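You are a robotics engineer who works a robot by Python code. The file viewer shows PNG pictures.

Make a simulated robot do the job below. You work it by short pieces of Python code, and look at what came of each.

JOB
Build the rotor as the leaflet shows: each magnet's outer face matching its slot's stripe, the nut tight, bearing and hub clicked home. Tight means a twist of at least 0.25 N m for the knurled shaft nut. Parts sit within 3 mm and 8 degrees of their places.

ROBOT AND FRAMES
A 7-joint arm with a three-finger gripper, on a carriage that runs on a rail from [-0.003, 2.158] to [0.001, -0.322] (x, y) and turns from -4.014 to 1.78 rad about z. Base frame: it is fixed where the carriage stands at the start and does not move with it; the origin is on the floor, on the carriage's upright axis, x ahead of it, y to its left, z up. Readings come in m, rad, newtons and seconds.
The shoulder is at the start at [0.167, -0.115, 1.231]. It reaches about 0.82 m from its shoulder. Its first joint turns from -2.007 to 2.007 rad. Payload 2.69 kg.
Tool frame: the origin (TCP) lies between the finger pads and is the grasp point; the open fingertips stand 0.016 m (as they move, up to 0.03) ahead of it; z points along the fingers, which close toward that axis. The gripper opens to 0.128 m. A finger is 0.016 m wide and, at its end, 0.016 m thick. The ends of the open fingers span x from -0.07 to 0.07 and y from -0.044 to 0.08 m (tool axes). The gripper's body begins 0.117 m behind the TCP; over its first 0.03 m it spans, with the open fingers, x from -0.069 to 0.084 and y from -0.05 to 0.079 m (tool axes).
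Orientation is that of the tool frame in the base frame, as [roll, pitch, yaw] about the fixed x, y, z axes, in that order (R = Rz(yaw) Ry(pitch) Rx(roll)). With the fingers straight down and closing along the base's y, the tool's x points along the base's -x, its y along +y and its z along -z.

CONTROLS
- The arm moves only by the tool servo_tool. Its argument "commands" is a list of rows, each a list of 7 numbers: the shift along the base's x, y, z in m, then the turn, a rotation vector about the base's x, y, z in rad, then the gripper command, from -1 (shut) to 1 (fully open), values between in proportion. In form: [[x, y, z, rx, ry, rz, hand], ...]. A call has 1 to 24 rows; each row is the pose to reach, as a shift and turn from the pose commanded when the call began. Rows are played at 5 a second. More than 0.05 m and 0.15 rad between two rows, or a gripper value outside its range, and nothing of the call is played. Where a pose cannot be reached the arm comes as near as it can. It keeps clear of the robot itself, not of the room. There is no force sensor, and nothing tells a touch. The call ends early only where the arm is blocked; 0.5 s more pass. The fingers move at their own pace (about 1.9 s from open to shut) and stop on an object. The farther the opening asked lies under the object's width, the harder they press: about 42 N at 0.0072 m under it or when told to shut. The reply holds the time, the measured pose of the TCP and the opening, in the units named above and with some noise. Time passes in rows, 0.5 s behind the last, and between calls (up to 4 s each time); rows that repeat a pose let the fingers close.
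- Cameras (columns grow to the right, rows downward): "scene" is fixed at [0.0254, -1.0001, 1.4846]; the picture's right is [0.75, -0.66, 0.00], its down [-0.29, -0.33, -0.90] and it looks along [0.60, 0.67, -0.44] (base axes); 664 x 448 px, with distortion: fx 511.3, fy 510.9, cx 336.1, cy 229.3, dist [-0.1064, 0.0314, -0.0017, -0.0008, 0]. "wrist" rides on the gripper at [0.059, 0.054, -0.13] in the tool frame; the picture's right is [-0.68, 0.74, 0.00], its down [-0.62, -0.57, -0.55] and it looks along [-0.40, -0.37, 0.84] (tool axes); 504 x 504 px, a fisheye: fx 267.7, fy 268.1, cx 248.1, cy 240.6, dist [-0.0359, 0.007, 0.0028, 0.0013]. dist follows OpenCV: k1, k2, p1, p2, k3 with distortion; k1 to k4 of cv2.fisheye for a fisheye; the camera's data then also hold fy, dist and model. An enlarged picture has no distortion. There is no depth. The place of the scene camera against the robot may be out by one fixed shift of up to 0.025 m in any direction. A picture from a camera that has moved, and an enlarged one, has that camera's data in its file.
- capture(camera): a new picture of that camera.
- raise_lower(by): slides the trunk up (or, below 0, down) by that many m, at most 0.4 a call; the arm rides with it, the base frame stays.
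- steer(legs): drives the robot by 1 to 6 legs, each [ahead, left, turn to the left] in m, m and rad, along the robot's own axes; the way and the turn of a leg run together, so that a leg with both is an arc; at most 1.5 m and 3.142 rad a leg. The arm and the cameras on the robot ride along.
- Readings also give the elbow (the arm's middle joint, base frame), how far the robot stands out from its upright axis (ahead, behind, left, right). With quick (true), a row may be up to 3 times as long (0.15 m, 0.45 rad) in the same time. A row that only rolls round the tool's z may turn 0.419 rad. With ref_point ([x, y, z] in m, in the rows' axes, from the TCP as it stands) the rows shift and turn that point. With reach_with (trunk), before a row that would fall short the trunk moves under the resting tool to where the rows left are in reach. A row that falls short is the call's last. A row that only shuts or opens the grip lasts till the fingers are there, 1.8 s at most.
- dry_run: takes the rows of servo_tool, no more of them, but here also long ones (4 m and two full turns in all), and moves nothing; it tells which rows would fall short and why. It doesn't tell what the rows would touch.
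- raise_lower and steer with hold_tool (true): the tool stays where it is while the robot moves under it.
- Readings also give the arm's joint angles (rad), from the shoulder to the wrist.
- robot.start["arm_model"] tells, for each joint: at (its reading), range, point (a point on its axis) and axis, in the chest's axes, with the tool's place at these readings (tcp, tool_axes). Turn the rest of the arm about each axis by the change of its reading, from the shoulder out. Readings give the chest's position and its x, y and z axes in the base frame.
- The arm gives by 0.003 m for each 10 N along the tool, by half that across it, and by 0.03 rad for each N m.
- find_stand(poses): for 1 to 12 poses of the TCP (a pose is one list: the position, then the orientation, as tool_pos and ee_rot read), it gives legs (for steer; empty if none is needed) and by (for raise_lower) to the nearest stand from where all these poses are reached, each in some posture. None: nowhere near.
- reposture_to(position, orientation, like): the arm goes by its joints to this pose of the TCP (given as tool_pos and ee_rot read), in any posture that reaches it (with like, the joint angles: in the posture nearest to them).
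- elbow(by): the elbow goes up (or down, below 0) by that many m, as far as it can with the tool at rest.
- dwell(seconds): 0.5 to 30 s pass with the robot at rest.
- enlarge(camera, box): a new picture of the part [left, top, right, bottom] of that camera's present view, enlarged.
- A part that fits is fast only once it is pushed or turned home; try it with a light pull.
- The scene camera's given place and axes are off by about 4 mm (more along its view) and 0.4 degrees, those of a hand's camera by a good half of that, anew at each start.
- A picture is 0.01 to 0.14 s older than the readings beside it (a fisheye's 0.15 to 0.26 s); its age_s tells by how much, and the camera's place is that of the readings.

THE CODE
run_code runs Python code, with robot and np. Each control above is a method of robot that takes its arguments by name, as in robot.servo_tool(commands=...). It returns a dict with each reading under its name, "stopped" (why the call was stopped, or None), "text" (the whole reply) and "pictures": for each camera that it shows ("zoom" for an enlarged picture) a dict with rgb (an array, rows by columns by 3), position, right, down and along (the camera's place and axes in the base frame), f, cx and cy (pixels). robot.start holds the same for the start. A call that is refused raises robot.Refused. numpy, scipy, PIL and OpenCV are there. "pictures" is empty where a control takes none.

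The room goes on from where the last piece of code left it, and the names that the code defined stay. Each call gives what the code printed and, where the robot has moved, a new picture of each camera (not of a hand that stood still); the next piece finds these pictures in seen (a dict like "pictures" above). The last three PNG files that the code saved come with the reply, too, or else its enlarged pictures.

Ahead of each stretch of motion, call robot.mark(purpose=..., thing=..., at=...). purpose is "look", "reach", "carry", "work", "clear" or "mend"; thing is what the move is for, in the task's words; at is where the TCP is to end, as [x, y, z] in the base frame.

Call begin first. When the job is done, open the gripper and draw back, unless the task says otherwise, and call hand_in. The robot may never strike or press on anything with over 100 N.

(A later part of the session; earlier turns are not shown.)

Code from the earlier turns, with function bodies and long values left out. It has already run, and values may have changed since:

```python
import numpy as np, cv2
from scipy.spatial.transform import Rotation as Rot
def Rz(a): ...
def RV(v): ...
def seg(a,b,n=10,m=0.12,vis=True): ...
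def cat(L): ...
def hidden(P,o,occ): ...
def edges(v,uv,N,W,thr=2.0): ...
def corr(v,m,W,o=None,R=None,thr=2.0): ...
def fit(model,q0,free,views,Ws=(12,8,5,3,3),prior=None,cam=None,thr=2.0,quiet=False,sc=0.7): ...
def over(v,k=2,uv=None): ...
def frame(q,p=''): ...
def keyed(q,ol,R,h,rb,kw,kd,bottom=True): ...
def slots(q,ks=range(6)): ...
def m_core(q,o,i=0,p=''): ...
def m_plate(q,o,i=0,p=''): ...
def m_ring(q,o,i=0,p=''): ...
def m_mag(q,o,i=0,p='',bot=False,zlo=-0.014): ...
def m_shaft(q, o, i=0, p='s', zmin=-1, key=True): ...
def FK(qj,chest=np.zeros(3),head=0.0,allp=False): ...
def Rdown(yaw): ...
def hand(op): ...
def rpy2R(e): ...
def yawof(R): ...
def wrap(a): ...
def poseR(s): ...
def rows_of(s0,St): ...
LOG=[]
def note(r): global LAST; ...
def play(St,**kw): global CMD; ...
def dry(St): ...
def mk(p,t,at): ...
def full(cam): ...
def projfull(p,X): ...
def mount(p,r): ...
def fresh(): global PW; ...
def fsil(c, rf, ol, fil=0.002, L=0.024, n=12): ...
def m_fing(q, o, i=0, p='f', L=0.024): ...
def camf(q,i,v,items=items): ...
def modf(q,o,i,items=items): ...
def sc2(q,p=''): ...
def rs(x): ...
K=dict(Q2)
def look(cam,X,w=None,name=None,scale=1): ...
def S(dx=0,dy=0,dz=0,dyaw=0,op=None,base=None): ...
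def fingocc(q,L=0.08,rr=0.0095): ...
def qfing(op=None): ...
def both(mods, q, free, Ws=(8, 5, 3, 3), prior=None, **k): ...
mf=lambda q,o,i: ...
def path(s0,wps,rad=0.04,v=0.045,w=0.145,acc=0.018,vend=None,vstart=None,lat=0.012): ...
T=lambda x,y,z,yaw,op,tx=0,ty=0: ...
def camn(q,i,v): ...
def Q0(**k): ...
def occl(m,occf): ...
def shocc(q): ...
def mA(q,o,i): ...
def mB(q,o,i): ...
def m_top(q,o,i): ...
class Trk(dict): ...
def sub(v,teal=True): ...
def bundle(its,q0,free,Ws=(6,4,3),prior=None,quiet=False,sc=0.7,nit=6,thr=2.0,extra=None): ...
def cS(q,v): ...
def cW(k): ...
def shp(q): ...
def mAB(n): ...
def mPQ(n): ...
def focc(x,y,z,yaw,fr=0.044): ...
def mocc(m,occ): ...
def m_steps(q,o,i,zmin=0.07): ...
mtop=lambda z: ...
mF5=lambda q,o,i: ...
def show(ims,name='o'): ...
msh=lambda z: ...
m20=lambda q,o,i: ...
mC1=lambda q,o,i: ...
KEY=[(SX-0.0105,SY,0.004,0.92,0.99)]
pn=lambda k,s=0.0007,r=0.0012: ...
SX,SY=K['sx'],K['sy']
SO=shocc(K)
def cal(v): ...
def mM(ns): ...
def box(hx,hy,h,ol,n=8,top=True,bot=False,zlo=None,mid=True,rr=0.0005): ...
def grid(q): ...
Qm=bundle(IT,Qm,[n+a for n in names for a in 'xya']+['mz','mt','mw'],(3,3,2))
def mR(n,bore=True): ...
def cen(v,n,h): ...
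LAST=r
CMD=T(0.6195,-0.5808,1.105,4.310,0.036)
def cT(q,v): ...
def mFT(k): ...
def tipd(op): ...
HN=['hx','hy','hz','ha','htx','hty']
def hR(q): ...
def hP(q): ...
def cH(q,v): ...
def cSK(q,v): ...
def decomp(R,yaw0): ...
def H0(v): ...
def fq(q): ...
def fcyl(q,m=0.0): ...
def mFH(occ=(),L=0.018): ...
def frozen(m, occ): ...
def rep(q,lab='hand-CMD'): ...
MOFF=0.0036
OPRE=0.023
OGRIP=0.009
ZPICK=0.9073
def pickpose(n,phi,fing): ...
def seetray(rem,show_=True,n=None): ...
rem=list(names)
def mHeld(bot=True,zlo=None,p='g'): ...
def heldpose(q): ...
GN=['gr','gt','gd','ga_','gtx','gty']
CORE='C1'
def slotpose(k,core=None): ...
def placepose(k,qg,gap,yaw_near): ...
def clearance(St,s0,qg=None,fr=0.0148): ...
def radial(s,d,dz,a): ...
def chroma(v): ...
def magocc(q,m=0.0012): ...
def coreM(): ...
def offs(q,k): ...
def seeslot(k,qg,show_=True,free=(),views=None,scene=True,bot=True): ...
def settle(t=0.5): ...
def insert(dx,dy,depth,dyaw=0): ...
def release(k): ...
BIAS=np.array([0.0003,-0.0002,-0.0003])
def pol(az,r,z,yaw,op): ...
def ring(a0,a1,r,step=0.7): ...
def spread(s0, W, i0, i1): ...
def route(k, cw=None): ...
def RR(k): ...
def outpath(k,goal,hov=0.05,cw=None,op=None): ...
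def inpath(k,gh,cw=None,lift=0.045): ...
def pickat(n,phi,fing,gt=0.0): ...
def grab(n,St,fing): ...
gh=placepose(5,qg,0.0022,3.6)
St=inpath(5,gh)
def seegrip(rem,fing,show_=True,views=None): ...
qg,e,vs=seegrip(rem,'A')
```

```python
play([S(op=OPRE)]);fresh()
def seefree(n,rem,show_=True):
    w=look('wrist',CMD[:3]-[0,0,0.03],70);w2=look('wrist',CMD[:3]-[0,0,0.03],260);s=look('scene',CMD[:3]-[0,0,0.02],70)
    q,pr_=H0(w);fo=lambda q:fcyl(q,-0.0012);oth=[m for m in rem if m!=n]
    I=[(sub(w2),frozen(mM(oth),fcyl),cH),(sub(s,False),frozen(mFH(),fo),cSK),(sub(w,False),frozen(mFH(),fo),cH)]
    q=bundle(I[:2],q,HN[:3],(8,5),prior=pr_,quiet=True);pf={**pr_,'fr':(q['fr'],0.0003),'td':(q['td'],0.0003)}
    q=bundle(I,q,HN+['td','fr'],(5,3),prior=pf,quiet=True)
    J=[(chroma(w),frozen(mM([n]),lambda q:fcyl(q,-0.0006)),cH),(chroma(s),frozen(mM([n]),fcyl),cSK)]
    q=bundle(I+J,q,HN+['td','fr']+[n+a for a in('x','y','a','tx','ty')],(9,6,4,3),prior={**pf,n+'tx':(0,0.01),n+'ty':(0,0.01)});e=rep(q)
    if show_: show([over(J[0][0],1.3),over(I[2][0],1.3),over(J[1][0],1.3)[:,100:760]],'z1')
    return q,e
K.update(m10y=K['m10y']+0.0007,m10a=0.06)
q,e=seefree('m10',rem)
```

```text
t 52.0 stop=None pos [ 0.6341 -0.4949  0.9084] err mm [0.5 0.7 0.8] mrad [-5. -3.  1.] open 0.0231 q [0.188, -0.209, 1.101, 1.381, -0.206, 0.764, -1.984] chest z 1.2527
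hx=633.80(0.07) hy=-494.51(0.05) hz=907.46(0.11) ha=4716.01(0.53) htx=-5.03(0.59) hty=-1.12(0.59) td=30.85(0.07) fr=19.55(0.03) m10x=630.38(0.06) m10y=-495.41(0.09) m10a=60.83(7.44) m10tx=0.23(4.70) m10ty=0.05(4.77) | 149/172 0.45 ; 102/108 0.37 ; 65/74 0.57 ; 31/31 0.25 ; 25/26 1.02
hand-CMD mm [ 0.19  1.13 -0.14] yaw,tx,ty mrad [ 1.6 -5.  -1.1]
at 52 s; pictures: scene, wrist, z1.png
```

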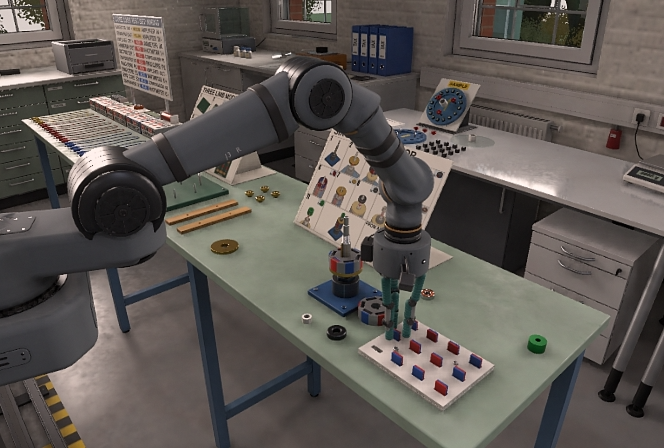

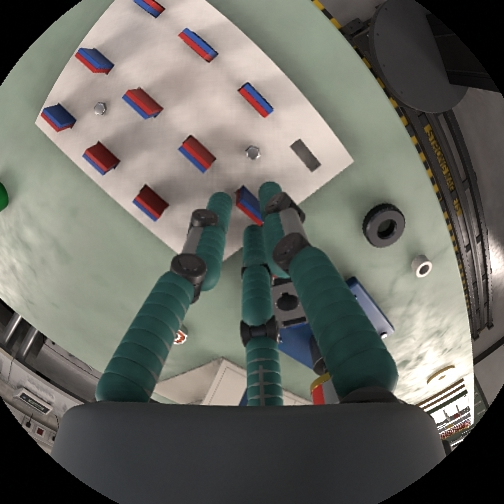

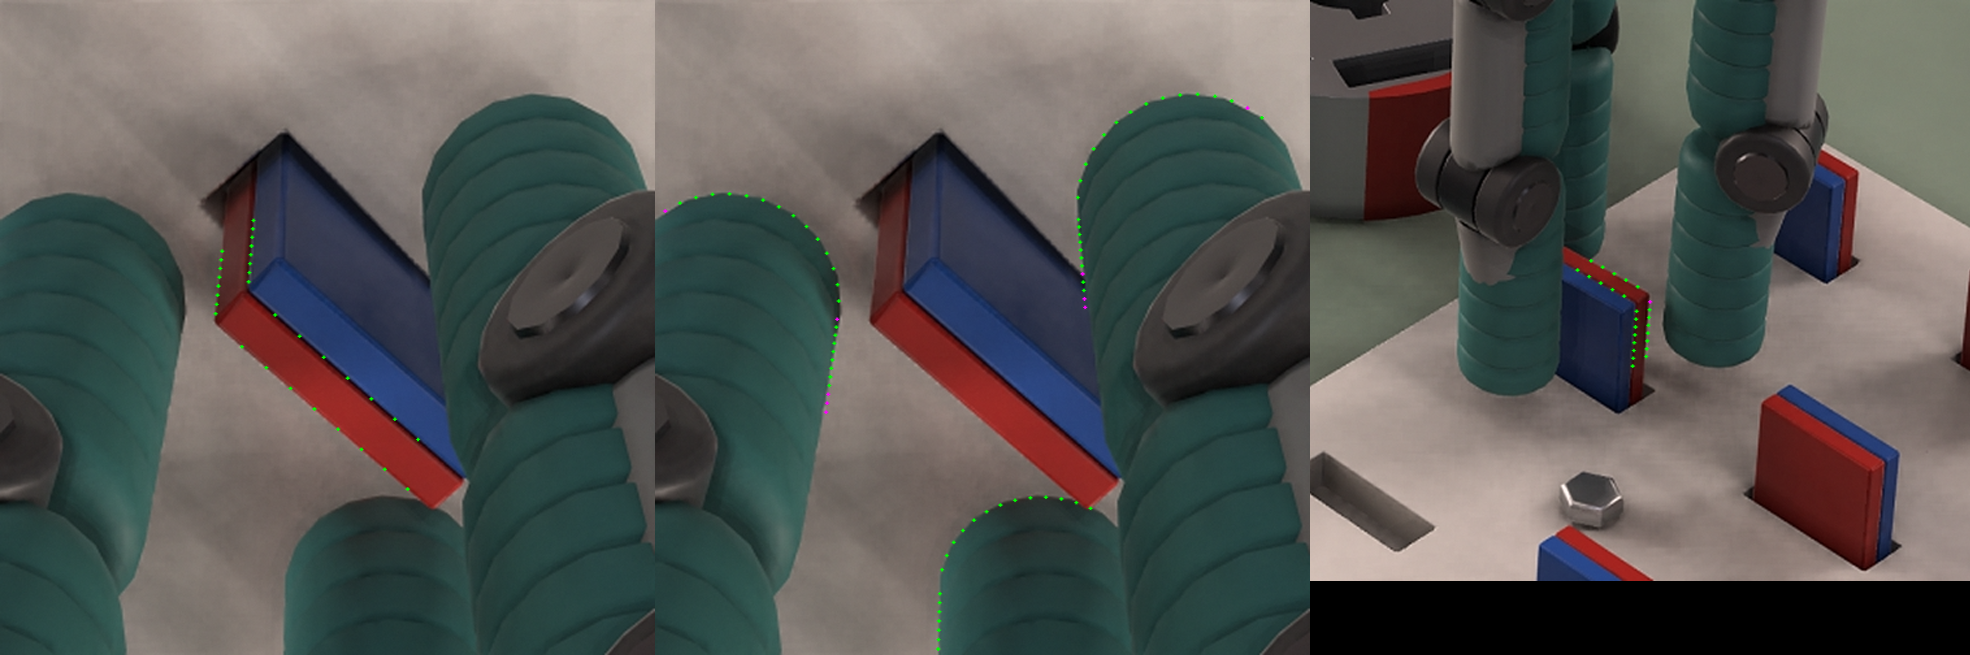

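```python
K.update({k:q[k] for k in('m10x','m10y','m10a')})
def griperr(q,n,phi,fing):
    a=phi+q[n+'a'];tip=hP(q)+hR(q)[:,2]*0.025
    d=np.array([q[n+'x']-MOFF*np.cos(a),q[n+'y']-MOFF*np.sin(a)])-tip[:2];dy=wrap(a+(np.pi/2 if fing=='A' else -np.pi/6)-K['dfa']-q['ha'])
    print('to go mm',(d*1e3).round(2),'yaw mrad',round(dy*1e3,1));return d,dy
d,dy=griperr(q,'m10',np.pi,'A')
play([S(d[0],d[1],0,dy),S(d[0],d[1],0,dy)]);fresh()
q,e=seefree('m10',rem,False);d,dy=griperr(q,'m10',np.pi,'A')
```

```text
to go mm [ 0.15 -0.56] yaw mrad 59.3
t 52.4 stop=None pos [ 0.6333 -0.4972  0.9079] err mm [-0.5 -1.   0.3] mrad [-6. -2. -7.] open 0.0231 q [0.195, -0.216, 1.103, 1.377, -0.206, 0.766, -2.039] chest z 1.2527
hx=632.56(0.09) hy=-497.33(0.07) hz=908.52(0.13) ha=4768.00(0.57) htx=-5.07(0.59) hty=-1.52(0.59) td=30.71(0.07) fr=19.55(0.03) m10x=630.20(0.08) m10y=-496.45(0.10) m10a=85.55(7.45) m10tx=0.01(4.72) m10ty=-0.09(4.73) | 59/193 1.65 ; 99/104 0.25 ; 65/75 0.64 ; 31/31 0.10 ; 10/25 0.35
hand-CMD mm [-1.19 -1.14  0.92] yaw,tx,ty mrad [-5.7 -5.1 -1.5]
to go mm [1.18 1.32] yaw mrad 32.0
at 52 s; pictures: scene, wrist, 261_zoom.png, 262_zoom.png, 263_zoom.png
```

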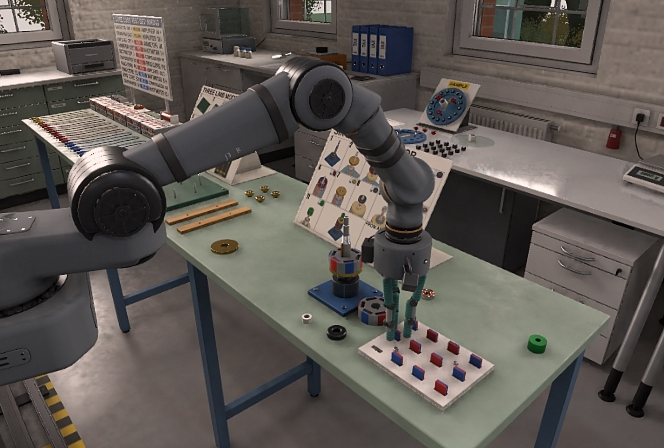

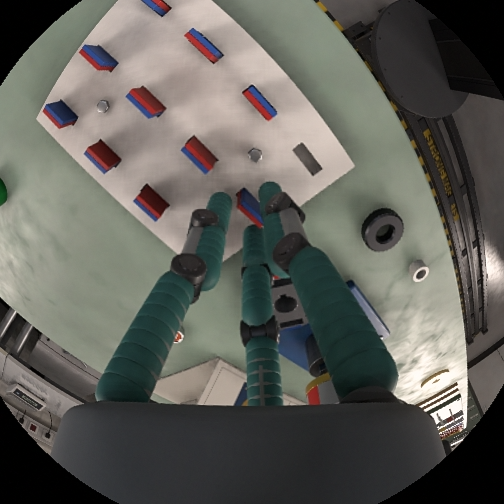

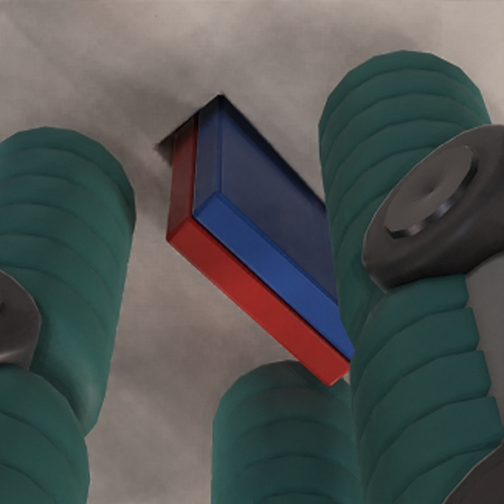

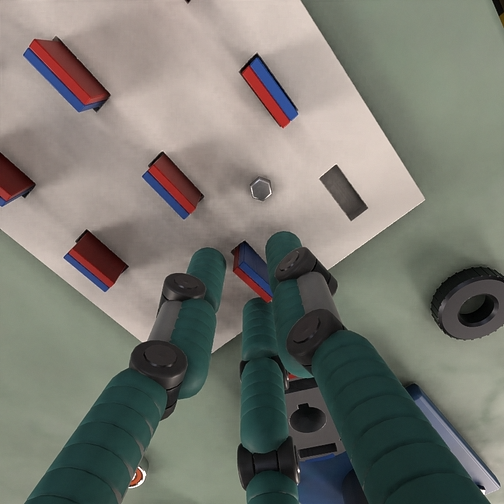

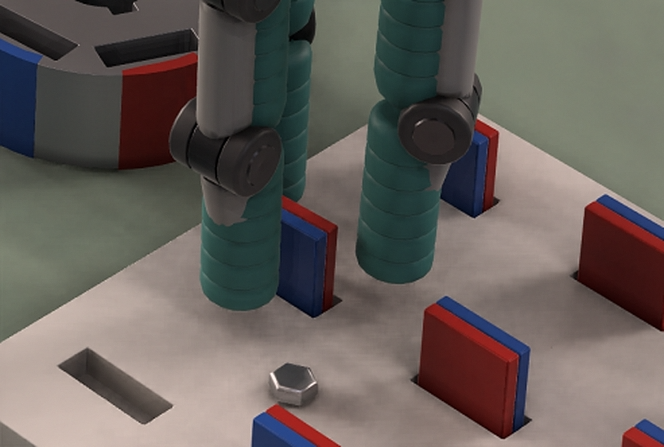

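```python
settle();q,e=seefree('m10',rem);d,dy=griperr(q,'m10',np.pi,'A')
print([(round(l[1]['time'],2)) for l in LOG[-12:]]);print(LAST['text'])
```

```text
t 52.9 stop=None pos [ 0.6335 -0.497   0.9078] err mm [-0.3 -0.8  0.2] mrad [-6. -2. -7.] open 0.0231 q [0.195, -0.216, 1.103, 1.377, -0.206, 0.766, -2.039] chest z 1.2527
hx=633.50(0.06) hy=-496.52(0.05) hz=907.78(0.11) ha=4768.18(0.52) htx=-5.28(0.59) hty=-1.68(0.59) td=30.80(0.07) fr=19.56(0.03) m10x=630.24(0.06) m10y=-495.21(0.09) m10a=62.90(7.39) m10tx=0.09(4.68) m10ty=-0.15(4.70) | 180/192 0.30 ; 99/104 0.34 ; 65/74 0.68 ; 31/31 0.17 ; 24/24 0.15
hand-CMD mm [-0.26 -0.33  0.18] yaw,tx,ty mrad [-5.5 -5.3 -1.7]
to go mm [0.29 1.66] yaw mrad 9.2
[41.6, 42.1, 42.7, 43.2, 44.7, 45.2, 48.1, 49.2, 51.1, 52.0, 52.4, 52.9]
time: 52.9
tool_pos: [0.6335, -0.497, 0.9078]
ee_rot: [-3.14, -0.006, -1.516]
opening: 0.0231
joint angles: [0.195, -0.216, 1.103, 1.377, -0.206, 0.766, -2.039]
elbow: [0.4669, -0.4585, 1.3495]
trunk travel left (down, up): [-0.869, 0.121]
robot x, y, heading: [0.0012, -0.3203, -0.237]
stands out: [0.72, 0.759, 2.638, 0.236]
chest position: [-0.0003, -0.3192, 1.2527]
chest axes: [[0.9715, -0.2372, 0.0], [0.2372, 0.9715, 0.0], [0.0, 0.0, 1.0]]
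at 53 s; pictures: scene, wrist, z1.png
```

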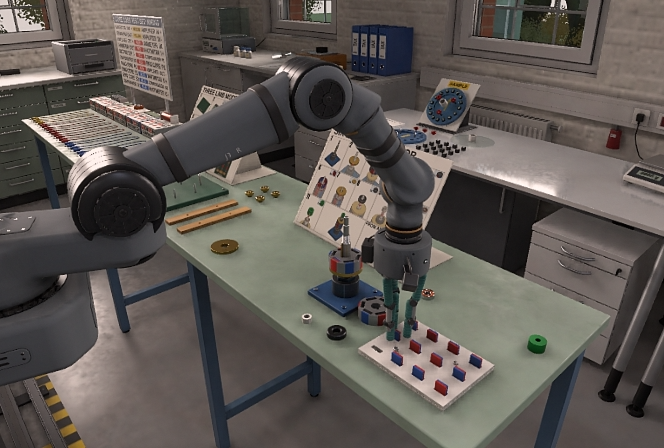

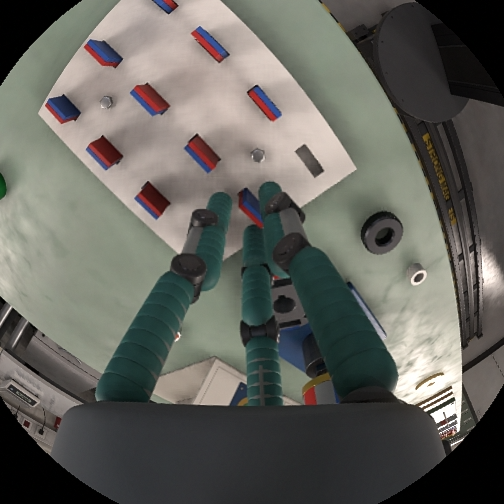

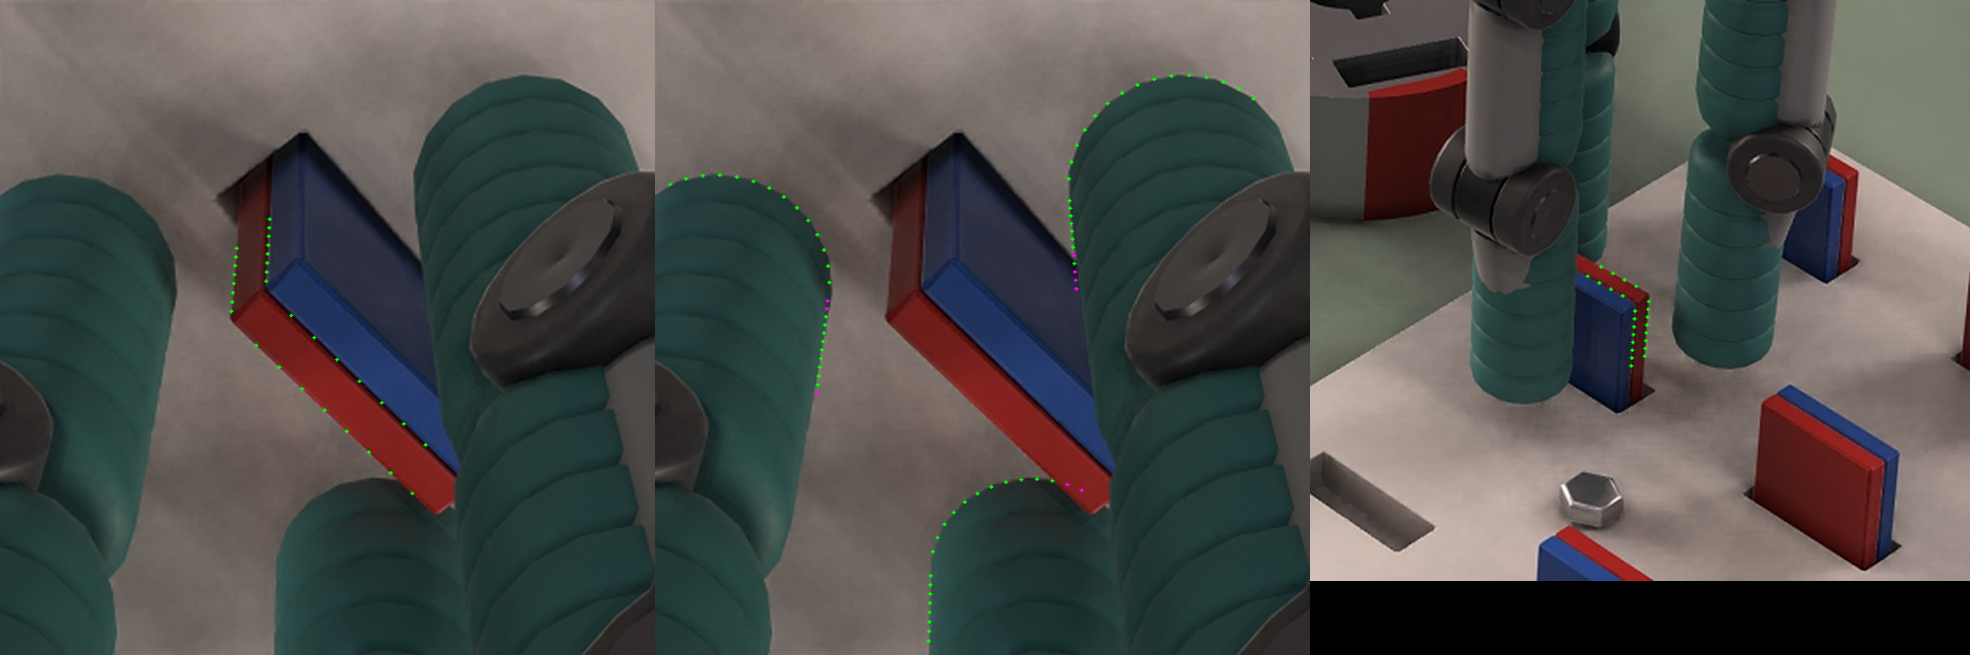

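```python
play([S(d[0],d[1],0,dy*0.6)]);settle();q,e=seefree('m10',rem,False);d,dy=griperr(q,'m10',np.pi,'A')
if abs(d[1])<0.0005 and abs(d[0])<0.0008:
    play([S(op=OGRIP)]);fresh();qg,e,vs=seegrip(rem,'A')
```

```text
t 53.5 stop=None pos [ 0.6342 -0.494   0.9076] err mm [0.1 0.5 0. ] mrad [-6. -2. -2.] open 0.0231 q [0.194, -0.218, 1.103, 1.377, -0.206, 0.766, -2.042] chest z 1.2522
t 54.0 stop=None pos [ 0.6342 -0.4941  0.9075] err mm [ 0.1  0.4 -0.1] mrad [-6. -2. -2.] open 0.0231 q [0.194, -0.218, 1.103, 1.377, -0.206, 0.766, -2.042] chest z 1.2522
hx=634.12(0.06) hy=-494.22(0.05) hz=907.78(0.11) ha=4776.88(0.50) htx=-5.62(0.59) hty=-1.76(0.59) td=30.83(0.06) fr=19.53(0.03) m10x=630.25(0.06) m10y=-495.18(0.09) m10a=62.47(7.25) m10tx=-0.06(4.68) m10ty=0.06(4.71) | 185/196 0.28 ; 96/103 0.34 ; 65/74 0.56 ; 31/31 0.16 ; 26/26 0.14
hand-CMD mm [0.07 0.32 0.18] yaw,tx,ty mrad [-2.3 -5.6 -1.8]
to go mm [-0.32 -0.6 ] yaw mrad 0.0
at 54 s; pictures: scene, wrist, 274_zoom.png, 275_zoom.png, 276_zoom.png
```

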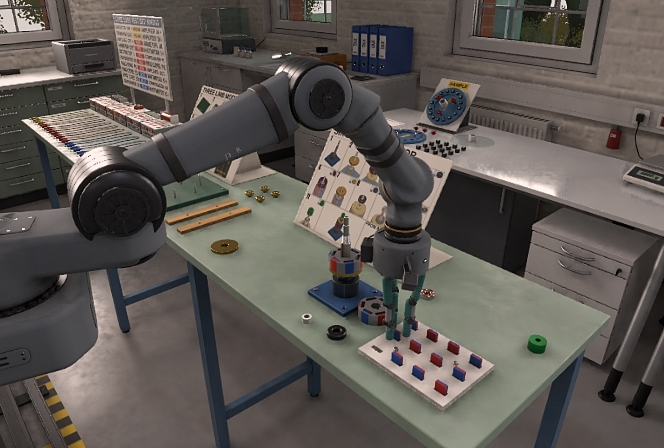

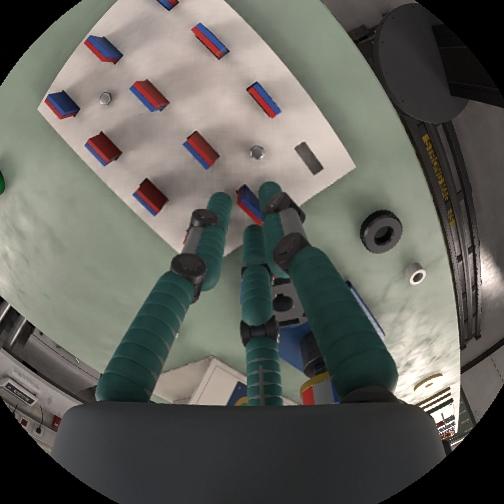

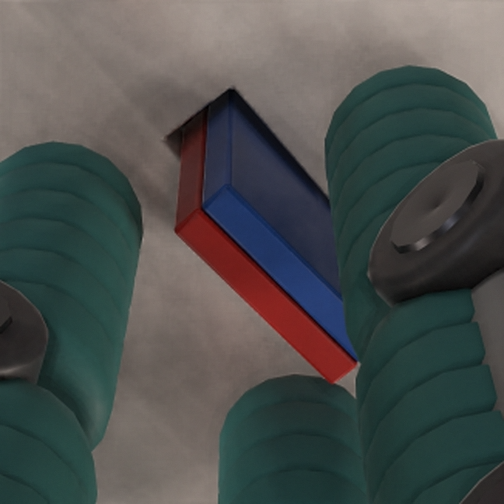

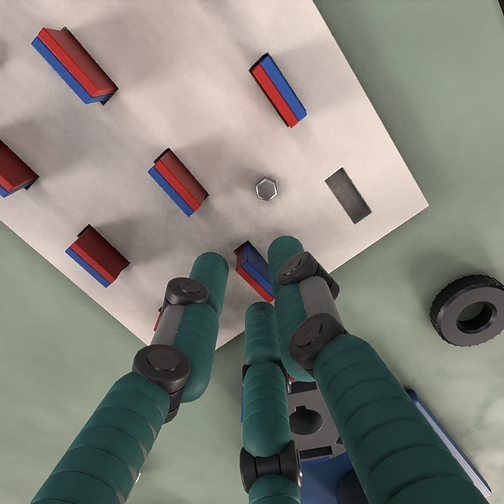

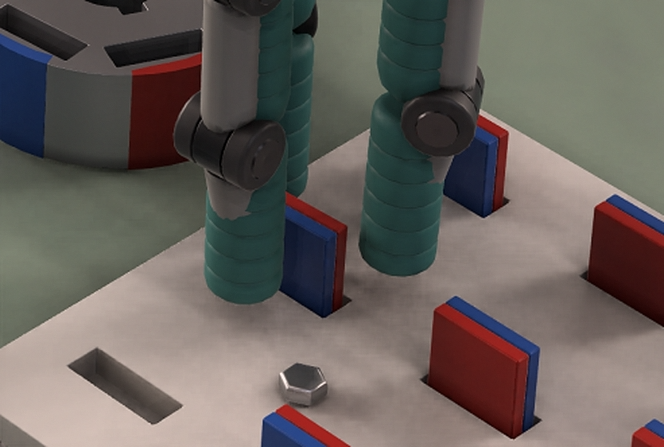

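```python
play([S(dy=-0.0003),S(dy=-0.0003),S(dy=-0.0003,op=OGRIP)]);fresh();qg,e,vs=seegrip(rem,'A')
```

```text
t 55.3 stop=None pos [ 0.6338 -0.4945  0.9075] err mm [-0.3  0.3 -0.1] mrad [-5. -1. -8.] open 0.0134 q [0.192, -0.218, 1.103, 1.377, -0.206, 0.768, -2.037] chest z 1.2522
hx=633.83(0.06) hy=-494.62(0.05) hz=907.71(0.10) ha=4770.65(0.50) htx=-4.95(0.59) hty=-1.27(0.59) td=29.77(0.07) fr=14.31(0.03) gr=3.44(0.08) gt=0.13(0.12) gd=20.23(0.16) ga_=27.91(11.64) gtx=0.54(7.74) gty=-1.83(8.41) | 196/211 0.32 ; 94/103 0.32 ; 62/80 0.71 ; 32/32 0.12 ; 29/29 0.15
hand-CMD mm [-0.22  0.22  0.11] yaw,tx,ty mrad [-8.5 -5.  -1.3]
at 55 s; pictures: scene, wrist, z1.png
```

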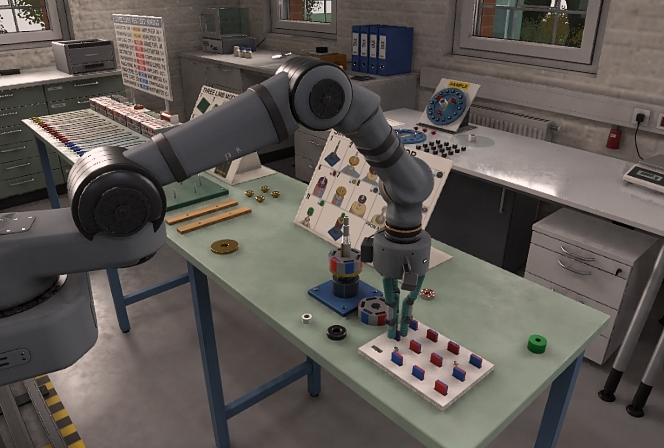

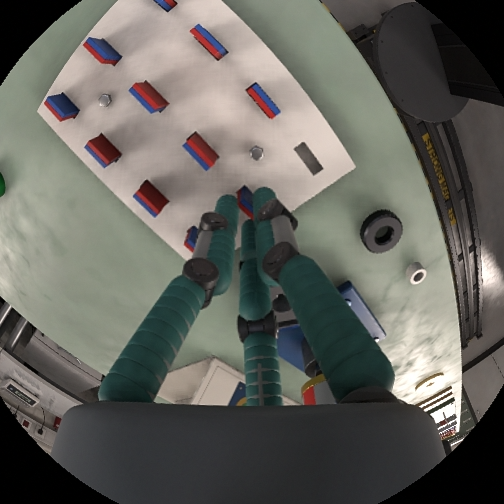

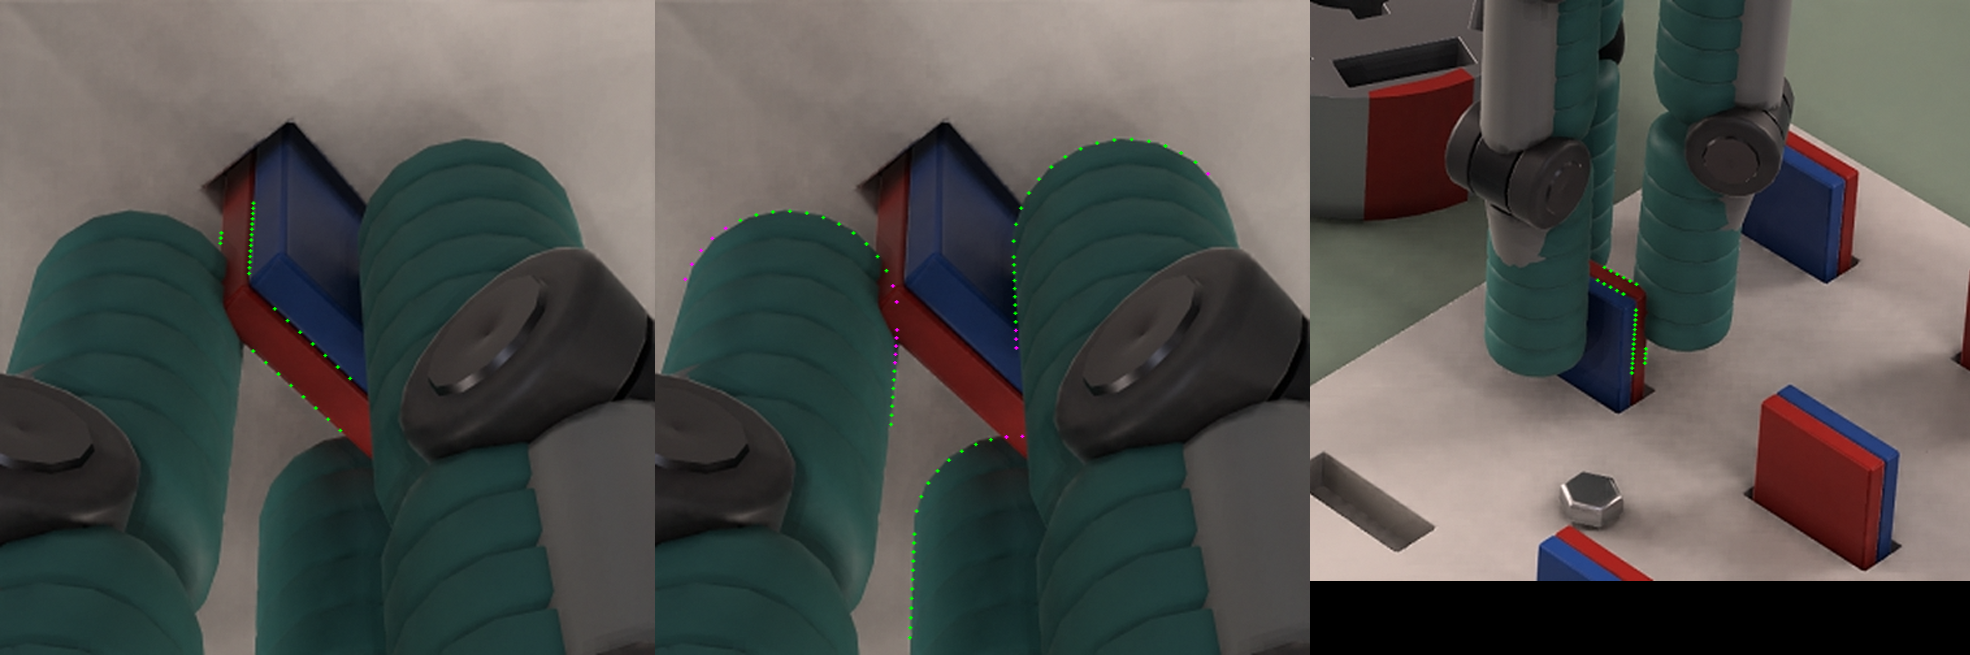

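```python
def carry(k,qg,yaw,cw=None,gap=0.0022,out=0.0,lift=0.045):
    gh=placepose(k,qg,gap,yaw);gh[:3]-=BIAS;gh=radial(gh,out,0,slotpose(k)[1])
    St=inpath(k,gh,cw,lift);t=dry(St);c=clearance(St,CMD,qg);print(len(St),t,c)
    assert t.startswith('every row') and c[0]>0.3 and c[1]>1.5
    mk('carry','magnet',S(dz=-0.014,base=gh));play(St);settle()
    return seeslot(k,qg)
def seeslot(k,qg,show_=True,free=(),views=None,scene=True,bot=True):
    w,w2,s=views or (look('wrist',CMD[:3]-[0,0,0.04],64),look('wrist',[SX,SY,K[CORE+'z']],150),look('scene',[SX,SY,K[CORE+'z']+0.008],64))
    q,pr_=H0(w);q.update({k_:qg[k_] for k_ in GN+['gphi','fr','td']})
    oc=lambda q:fcyl(q,0.0005)+SO+KEY+magocc(q);fo=lambda q:fcyl(q,-0.0012)+SO+KEY+magocc(q,0)+[(SX,SY,0.036,0.92,K[CORE+'z'])]
    zl=None if bot else -0.011
    mk_=lambda:[(sub(w2),frozen(coreM(),oc),cH),(sub(w),frozen(coreM(),oc),cH),(sub(s,False),frozen(mFH(),fo),cSK),(chroma(w),frozen(mHeld(bot,zl),lambda q:fcyl(q,-0.0006)+SO),cH),(chroma(s),frozen(mHeld(bot,zl),lambda q:fcyl(q,0)+SO+KEY),cSK),(sub(s),frozen(coreM(),oc),cSK)]
    I=mk_();q=bundle(I[:1],q,HN[:3],(14,9,5),prior=pr_,quiet=True)
    I=mk_();pg={'gtx':(0,0.015),'gty':(0,0.015),'ga_':(qg['ga_'],0.04),'gd':(qg['gd'],0.0002),'gr':(qg['gr'],0.0003),'gt':(qg['gt'],0.0005)}
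    pc={CORE+a:(K[CORE+a],sg) for a,sg in(('x',0.0003),('y',0.0003),('a',0.02))}
    use=I if scene else [I[j] for j in(0,1,3,5)]
    q=bundle(use,q,HN+GN+list(pc)+list(free),(8,6,4,3,3),prior={**pr_,**pg,**pc});e=rep(q);d,rv=offs(q,k)
    if show_:
        A=over(I[3][0],1.4);I[1][0].rgb=cv2.resize(A,(504,504),interpolation=cv2.INTER_AREA);ims=[over(I[1][0],1.4),over(I[0][0],1.1)]
        if scene: I[2][0].rgb=over(I[4][0],1);ims.append(over(I[2][0],1.5)[:,130:860])
        show(ims,'z1')
    q['_views']=(w,w2,s);return q,d,rv
q,d,rv=carry(5,qg,3.6,out=0.0007)
```

```text
17 every row is in reach (np.float64(2.0), np.float64(2.5))
t 58.9 stop=None pos [ 0.6576 -0.2893  1.0097] err mm [0.1 0.6 2.2] mrad [-4. -2.  1.] open 0.0105 q [-0.187, -0.173, 0.874, 1.384, -0.279, 1.03, -0.668] chest z 1.2522
t 59.4 stop=None pos [ 0.6577 -0.2893  1.0097] err mm [0.2 0.6 2.2] mrad [-4. -2.  1.] open 0.0105 q [-0.187, -0.173, 0.874, 1.384, -0.279, 1.03, -0.668] chest z 1.2522
hx=657.73(0.07) hy=-289.20(0.07) hz=1008.84(0.09) ha=3655.21(0.59) htx=-3.61(0.59) hty=-1.69(0.59) gr=3.68(0.08) gt=0.05(0.20) gd=20.25(0.10) ga_=15.39(12.67) gtx=-0.33(7.24) gty=-8.27(4.92) C1x=670.20(0.05) C1y=-310.85(0.05) C1a=3154.19(2.27) | 91/98 0.49 ; 11/19 1.11 ; 49/74 0.45 ; 8/44 0.55 ; 3/37 1.74 ; 203/216 0.38
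hand-CMD mm [0.23 0.69 1.32] yaw,tx,ty mrad [ 1.9 -3.6 -1.7]
bottom-slot: xyz [-0.56  1.69  3.79] radial,tang [ 1.74 -0.38] rot xyz mrad [ 3.7  2.1 -9.2] about rad,tang [-0.1 -4.3]
at 59 s; pictures: scene, wrist, z1.png
```

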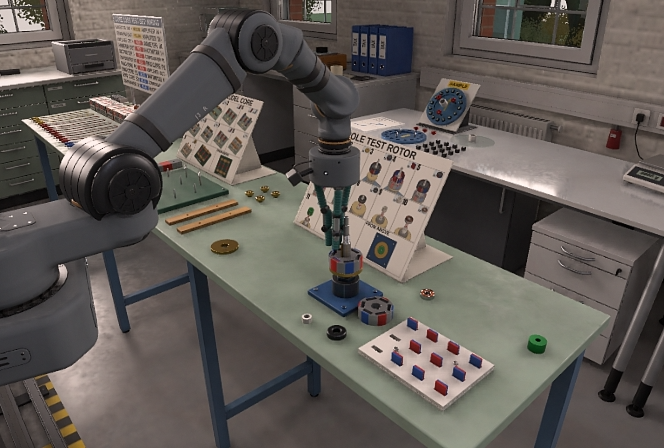

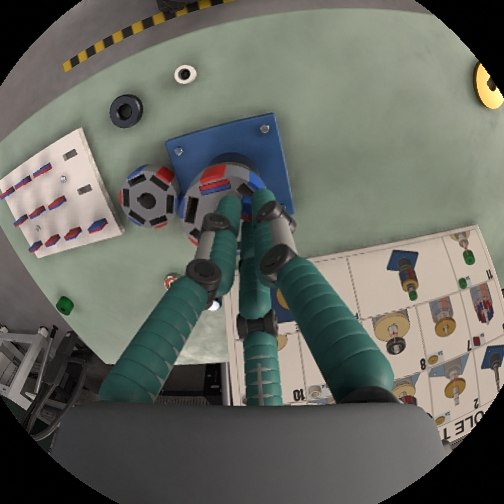

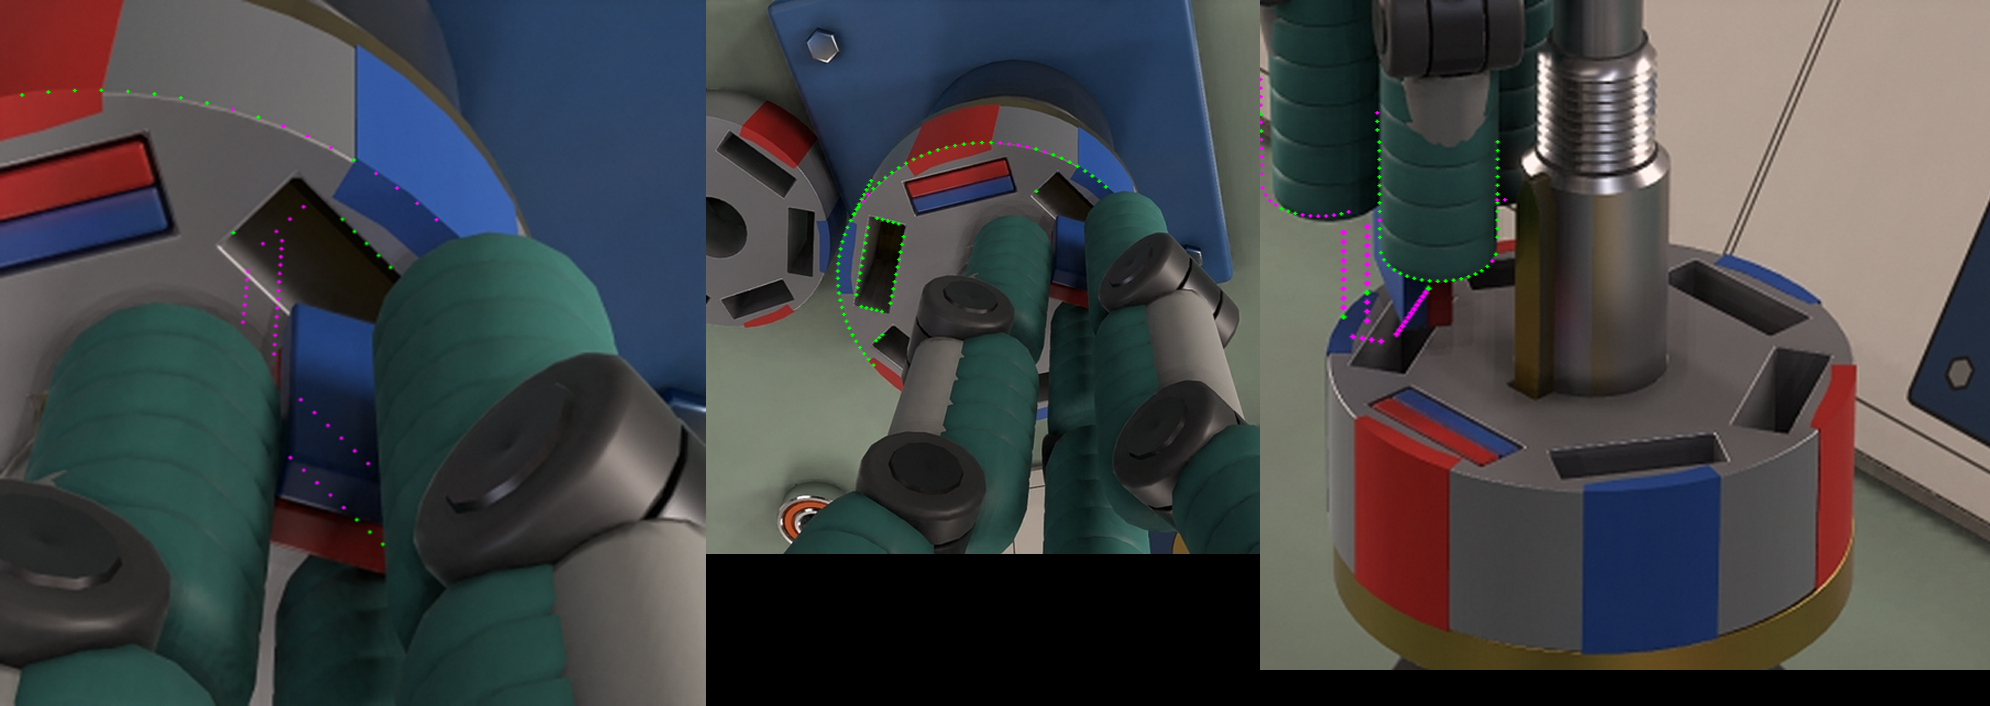

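```python
qe=dict(qg,gr=0.0029,gt=-0.005,ga_=0.5236,fr=0.0133,td=0.0294)
w,w2,s=q['_views'];qq=dict(q,**{k:qe[k] for k in GN+['fr','td']})
J=[(chroma(w),frozen(mHeld(),lambda q:fcyl(q,-0.0006)+SO),cH),(chroma(s),frozen(mHeld(),lambda q:fcyl(q,0)+SO+KEY),cSK),(sub(w,False),frozen(mFH(),lambda q:fcyl(q,-0.0012)+magocc(q,0)),cH)]
qq=bundle(J,qq,GN+['fr','td'],(16,10,6,4,3),prior={'gtx':(0,0.02),'gty':(0,0.02),'gd':(qg['gd'],0.001),'td':(0.0294,0.0003)})
show([over(J[0][0],1.3),over(J[2][0],1.3),over(J[1][0],1.3)[:,100:760]],'z1')
sv=look('scene',[0.605,-0.496,0.87],64,'z2',2);qe=qq
```

```text
gr=2.72(0.13) gt=-5.10(0.21) gd=20.65(0.18) ga_=525.14(8.28) gtx=-1.83(8.17) gty=1.11(5.83) fr=13.06(0.04) td=29.43(0.08) | 17/17 0.29 ; 27/27 0.21 ; 50/64 0.65
at 59 s; pictures: z1.png, z2.png
```

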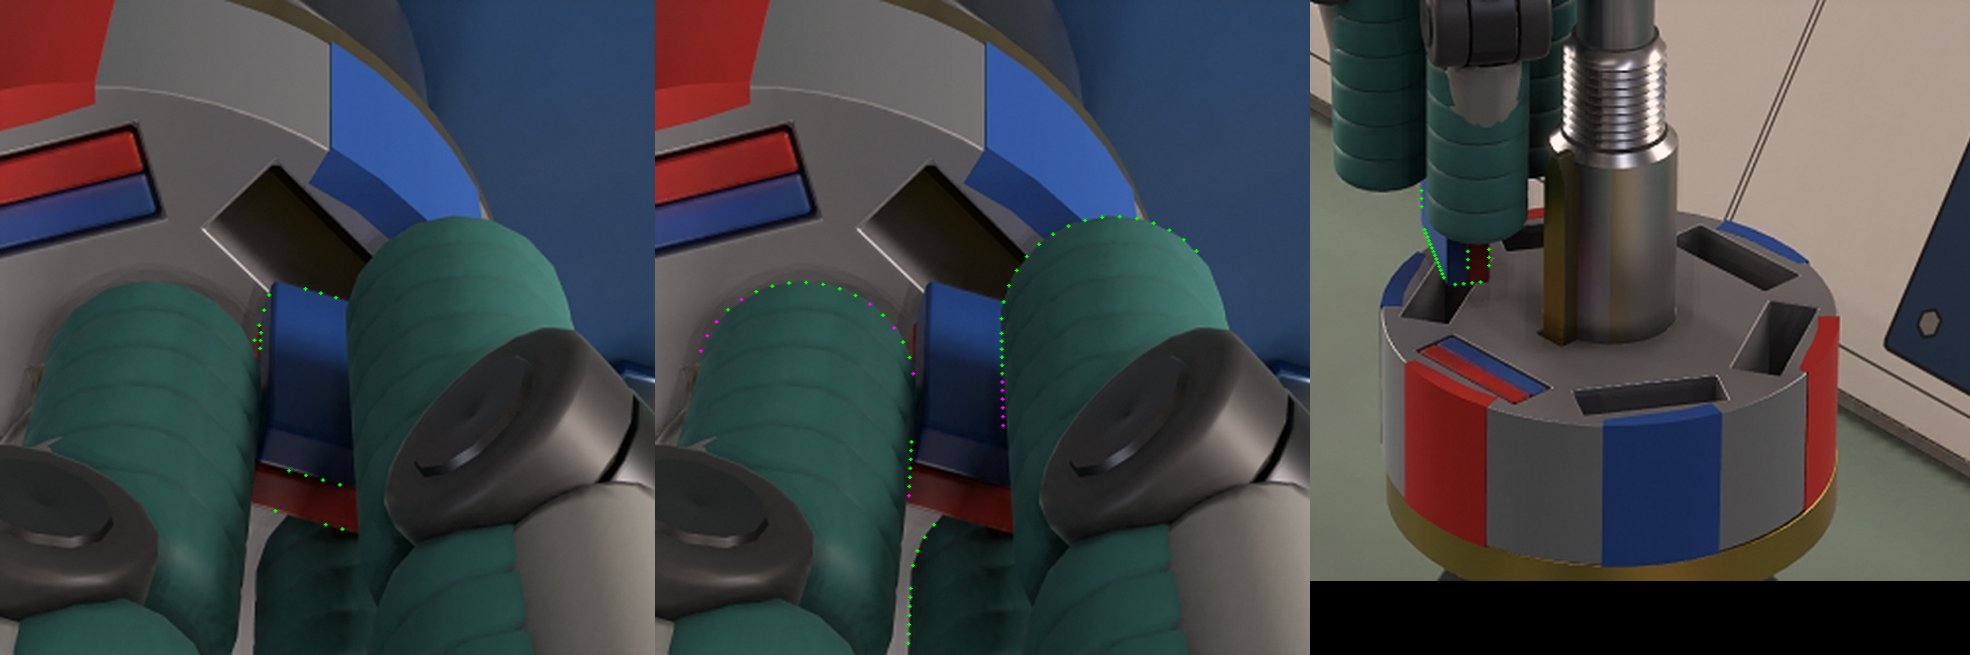

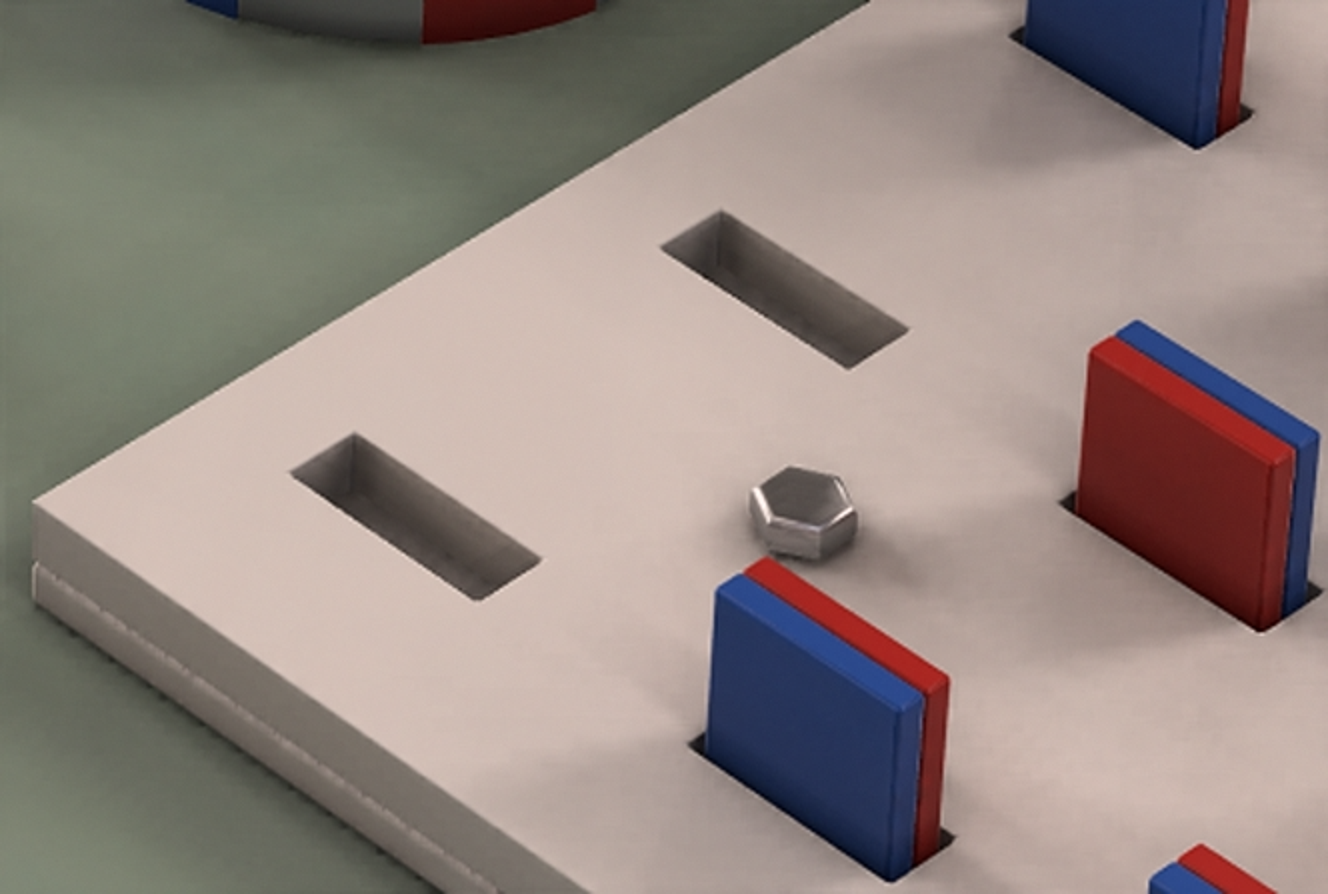

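```python
def mPock(ns):
    def f(q,o,i):
        L=[];a,b=q['pa'],q['pb']
        for n in ns:
            x=K['gx']+int(n[1])*0.04991;y=K['gy']-int(n[2])*0.04991;z=q['pz']
            L+=[seg([x-a,y-b,z],[x-a,y+b,z],10),seg([x+a,y-b,z],[x+a,y+b,z],10),seg([x-a,y-b,z],[x+a,y-b,z],5,.2),seg([x-a,y+b,z],[x+a,y+b,z],5,.2)]
        return cat(L)
    return f
K.update(gx=Qm['gx'],gy=Qm['gy'])
qp=bundle([(sub(sv),mPock(['m00','m10']),cSK)],dict(K,pa=0.0043,pb=0.0118,pz=0.8695),['pa','pb','pz'],(10,6,4,3));K.update({k:qp[k] for k in('pa','pb','pz')})
yaw=np.pi-qe['gphi']-qe['ga_'];off=Rz(yaw+qe['gphi'])@[qe['gr'],qe['gt'],0]
gb=T(K['gx']-off[0],K['gy']-off[1],K['pz']+0.003+K['mh']+qe['gd'],yaw,OGRIP);gb[:3]-=BIAS
St=outpath(5,gb,hov=0.035);print(St,dry(St),clearance(St,CMD,qe))
```

```text
pa=4.44(0.06) pb=12.10(0.09) pz=869.45(0.06) | 60/60 0.14
[[ 0.6534 -0.283   1.0099  3.6533  0.      0.      0.009 ]
 [ 0.6432 -0.2691  1.015   3.6568  0.      0.      0.009 ]
 [ 0.6253 -0.2664  1.0175  3.6844  0.      0.      0.009 ]
 [ 0.607  -0.2824  1.0175  3.7364  0.      0.      0.009 ]
 [ 0.6008 -0.3157  1.0175  3.8039  0.      0.      0.009 ]
 [ 0.6031 -0.3525  1.0128  3.8773  0.      0.      0.009 ]
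 [ 0.597  -0.3927  0.9969  3.9614  0.      0.      0.009 ]
 [ 0.5906 -0.4335  0.9805  4.0469  0.      0.      0.009 ]
 [ 0.5844 -0.4726  0.9647  4.1287  0.      0.      0.009 ]
 [ 0.5809 -0.4951  0.9476  4.1759  0.      0.      0.009 ]
 [ 0.5801 -0.5005  0.9342  4.1871  0.      0.      0.009 ]
 [ 0.5799 -0.5015  0.9237  4.1893  0.      0.      0.009 ]
 [ 0.5799 -0.5015  0.9195  4.1893  0.      0.      0.009 ]
 [ 0.5799 -0.5015  0.9181  4.1893  0.      0.      0.009 ]] every row is in reach (np.float64(2.0), np.float64(2.1))
at 59 s; pictures: scene, wrist
```

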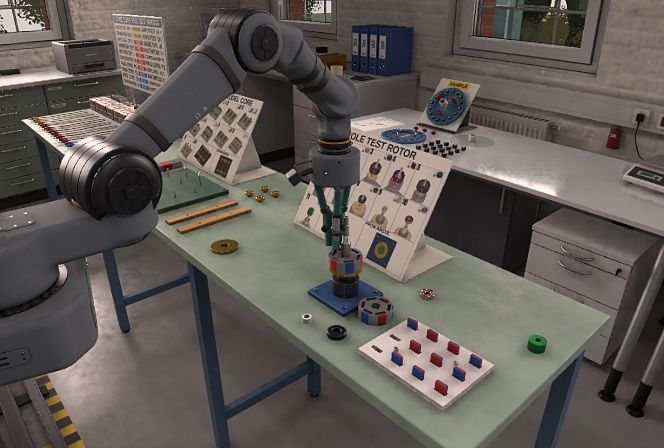

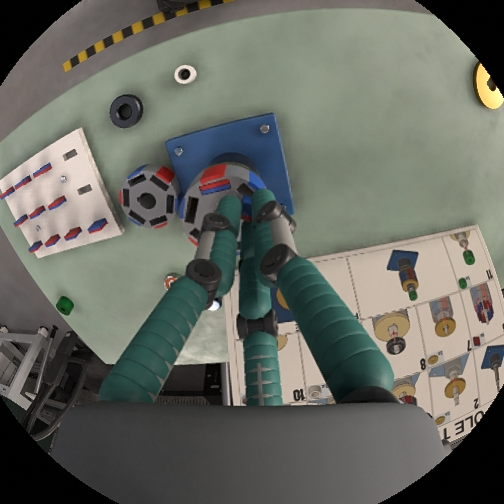

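```python
mk('mend','magnet',S(dz=-0.01,base=gb));play(St);settle()
def seepock(qe,n='m00',bot=True):
    w,w2,s=(look('wrist',CMD[:3]-[0,0,0.04],70),look('wrist',CMD[:3]-[0,0,0.03],260),look('scene',CMD[:3]-[0,0,0.03],70))
    q,pr_=H0(w);q.update({k_:qe[k_] for k_ in GN+['gphi','fr','td']});fo=lambda q:fcyl(q,-0.0012)+magocc(q,0);zl=None if bot else -0.016
    mk_=lambda:[(sub(w2),frozen(mM(rem),fcyl),cH),(sub(s,False),frozen(mFH(),fo),cSK),(chroma(w),frozen(mHeld(bot,zl),lambda q:fcyl(q,-0.0006)),cH),(chroma(s),frozen(mHeld(bot,zl),fcyl),cSK)]
    I=mk_();q=bundle(I[:2],q,HN[:3],(8,5),prior=pr_,quiet=True);I=mk_()
    pg={'gtx':(0,0.015),'gty':(0,0.015),'ga_':(qe['ga_'],0.04),'gd':(qe['gd'],0.0004),'gr':(qe['gr'],0.0004),'gt':(qe['gt'],0.0005)}
    q=bundle(I,q,HN+GN,(6,4,3,3),prior={**pr_,**pg});rep(q);R,t=heldpose(q);b=t-R[:,2]*q['mh']
    d=b-[K['gx']+int(n[1])*0.04991,K['gy']-int(n[2])*0.04991,K['pz']];print('bottom-pocket',(d*1e3).round(2),Rot.from_matrix(R@Rz(np.pi)).as_rotvec()*1e3)
    show([over(I[2][0],1.3),over(I[0][0],1.3),over(I[3][0],1.3)[:,100:760]],'z1');return q,d
q,d=seepock(qe)
```

```text
t 62.4 stop=None pos [ 0.5808 -0.5012  0.9187] err mm [0.9 0.3 0.6] mrad [-1.  1. -6.] open 0.0105 q [0.209, -0.192, 0.96, 1.7, -0.145, 0.56, -1.438] chest z 1.2522
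t 62.9 stop=None pos [ 0.5813 -0.5021  0.9182] err mm [ 1.4 -0.6  0.1] mrad [-1.  1. -6.] open 0.0105 q [0.209, -0.192, 0.958, 1.705, -0.143, 0.555, -1.438] chest z 1.2522
hx=579.74(0.07) hy=-501.60(0.06) hz=917.82(0.10) ha=4183.69(0.54) htx=-1.10(0.58) hty=1.38(0.58) gr=2.76(0.11) gt=-5.18(0.13) gd=20.47(0.15) ga_=520.36(11.20) gtx=-1.35(5.53) gty=1.71(4.53) | 205/218 0.20 ; 87/94 0.68 ; 19/20 0.32 ; 28/28 0.26
hand-CMD mm [-0.16 -0.08 -0.28] yaw,tx,ty mrad [-5.6 -1.1  1.4]
bottom-pocket [-0.42  0.17  3.2 ] [ -0.7985  -0.7763 -10.3792]
at 63 s; pictures: scene, wrist, z1.png
```

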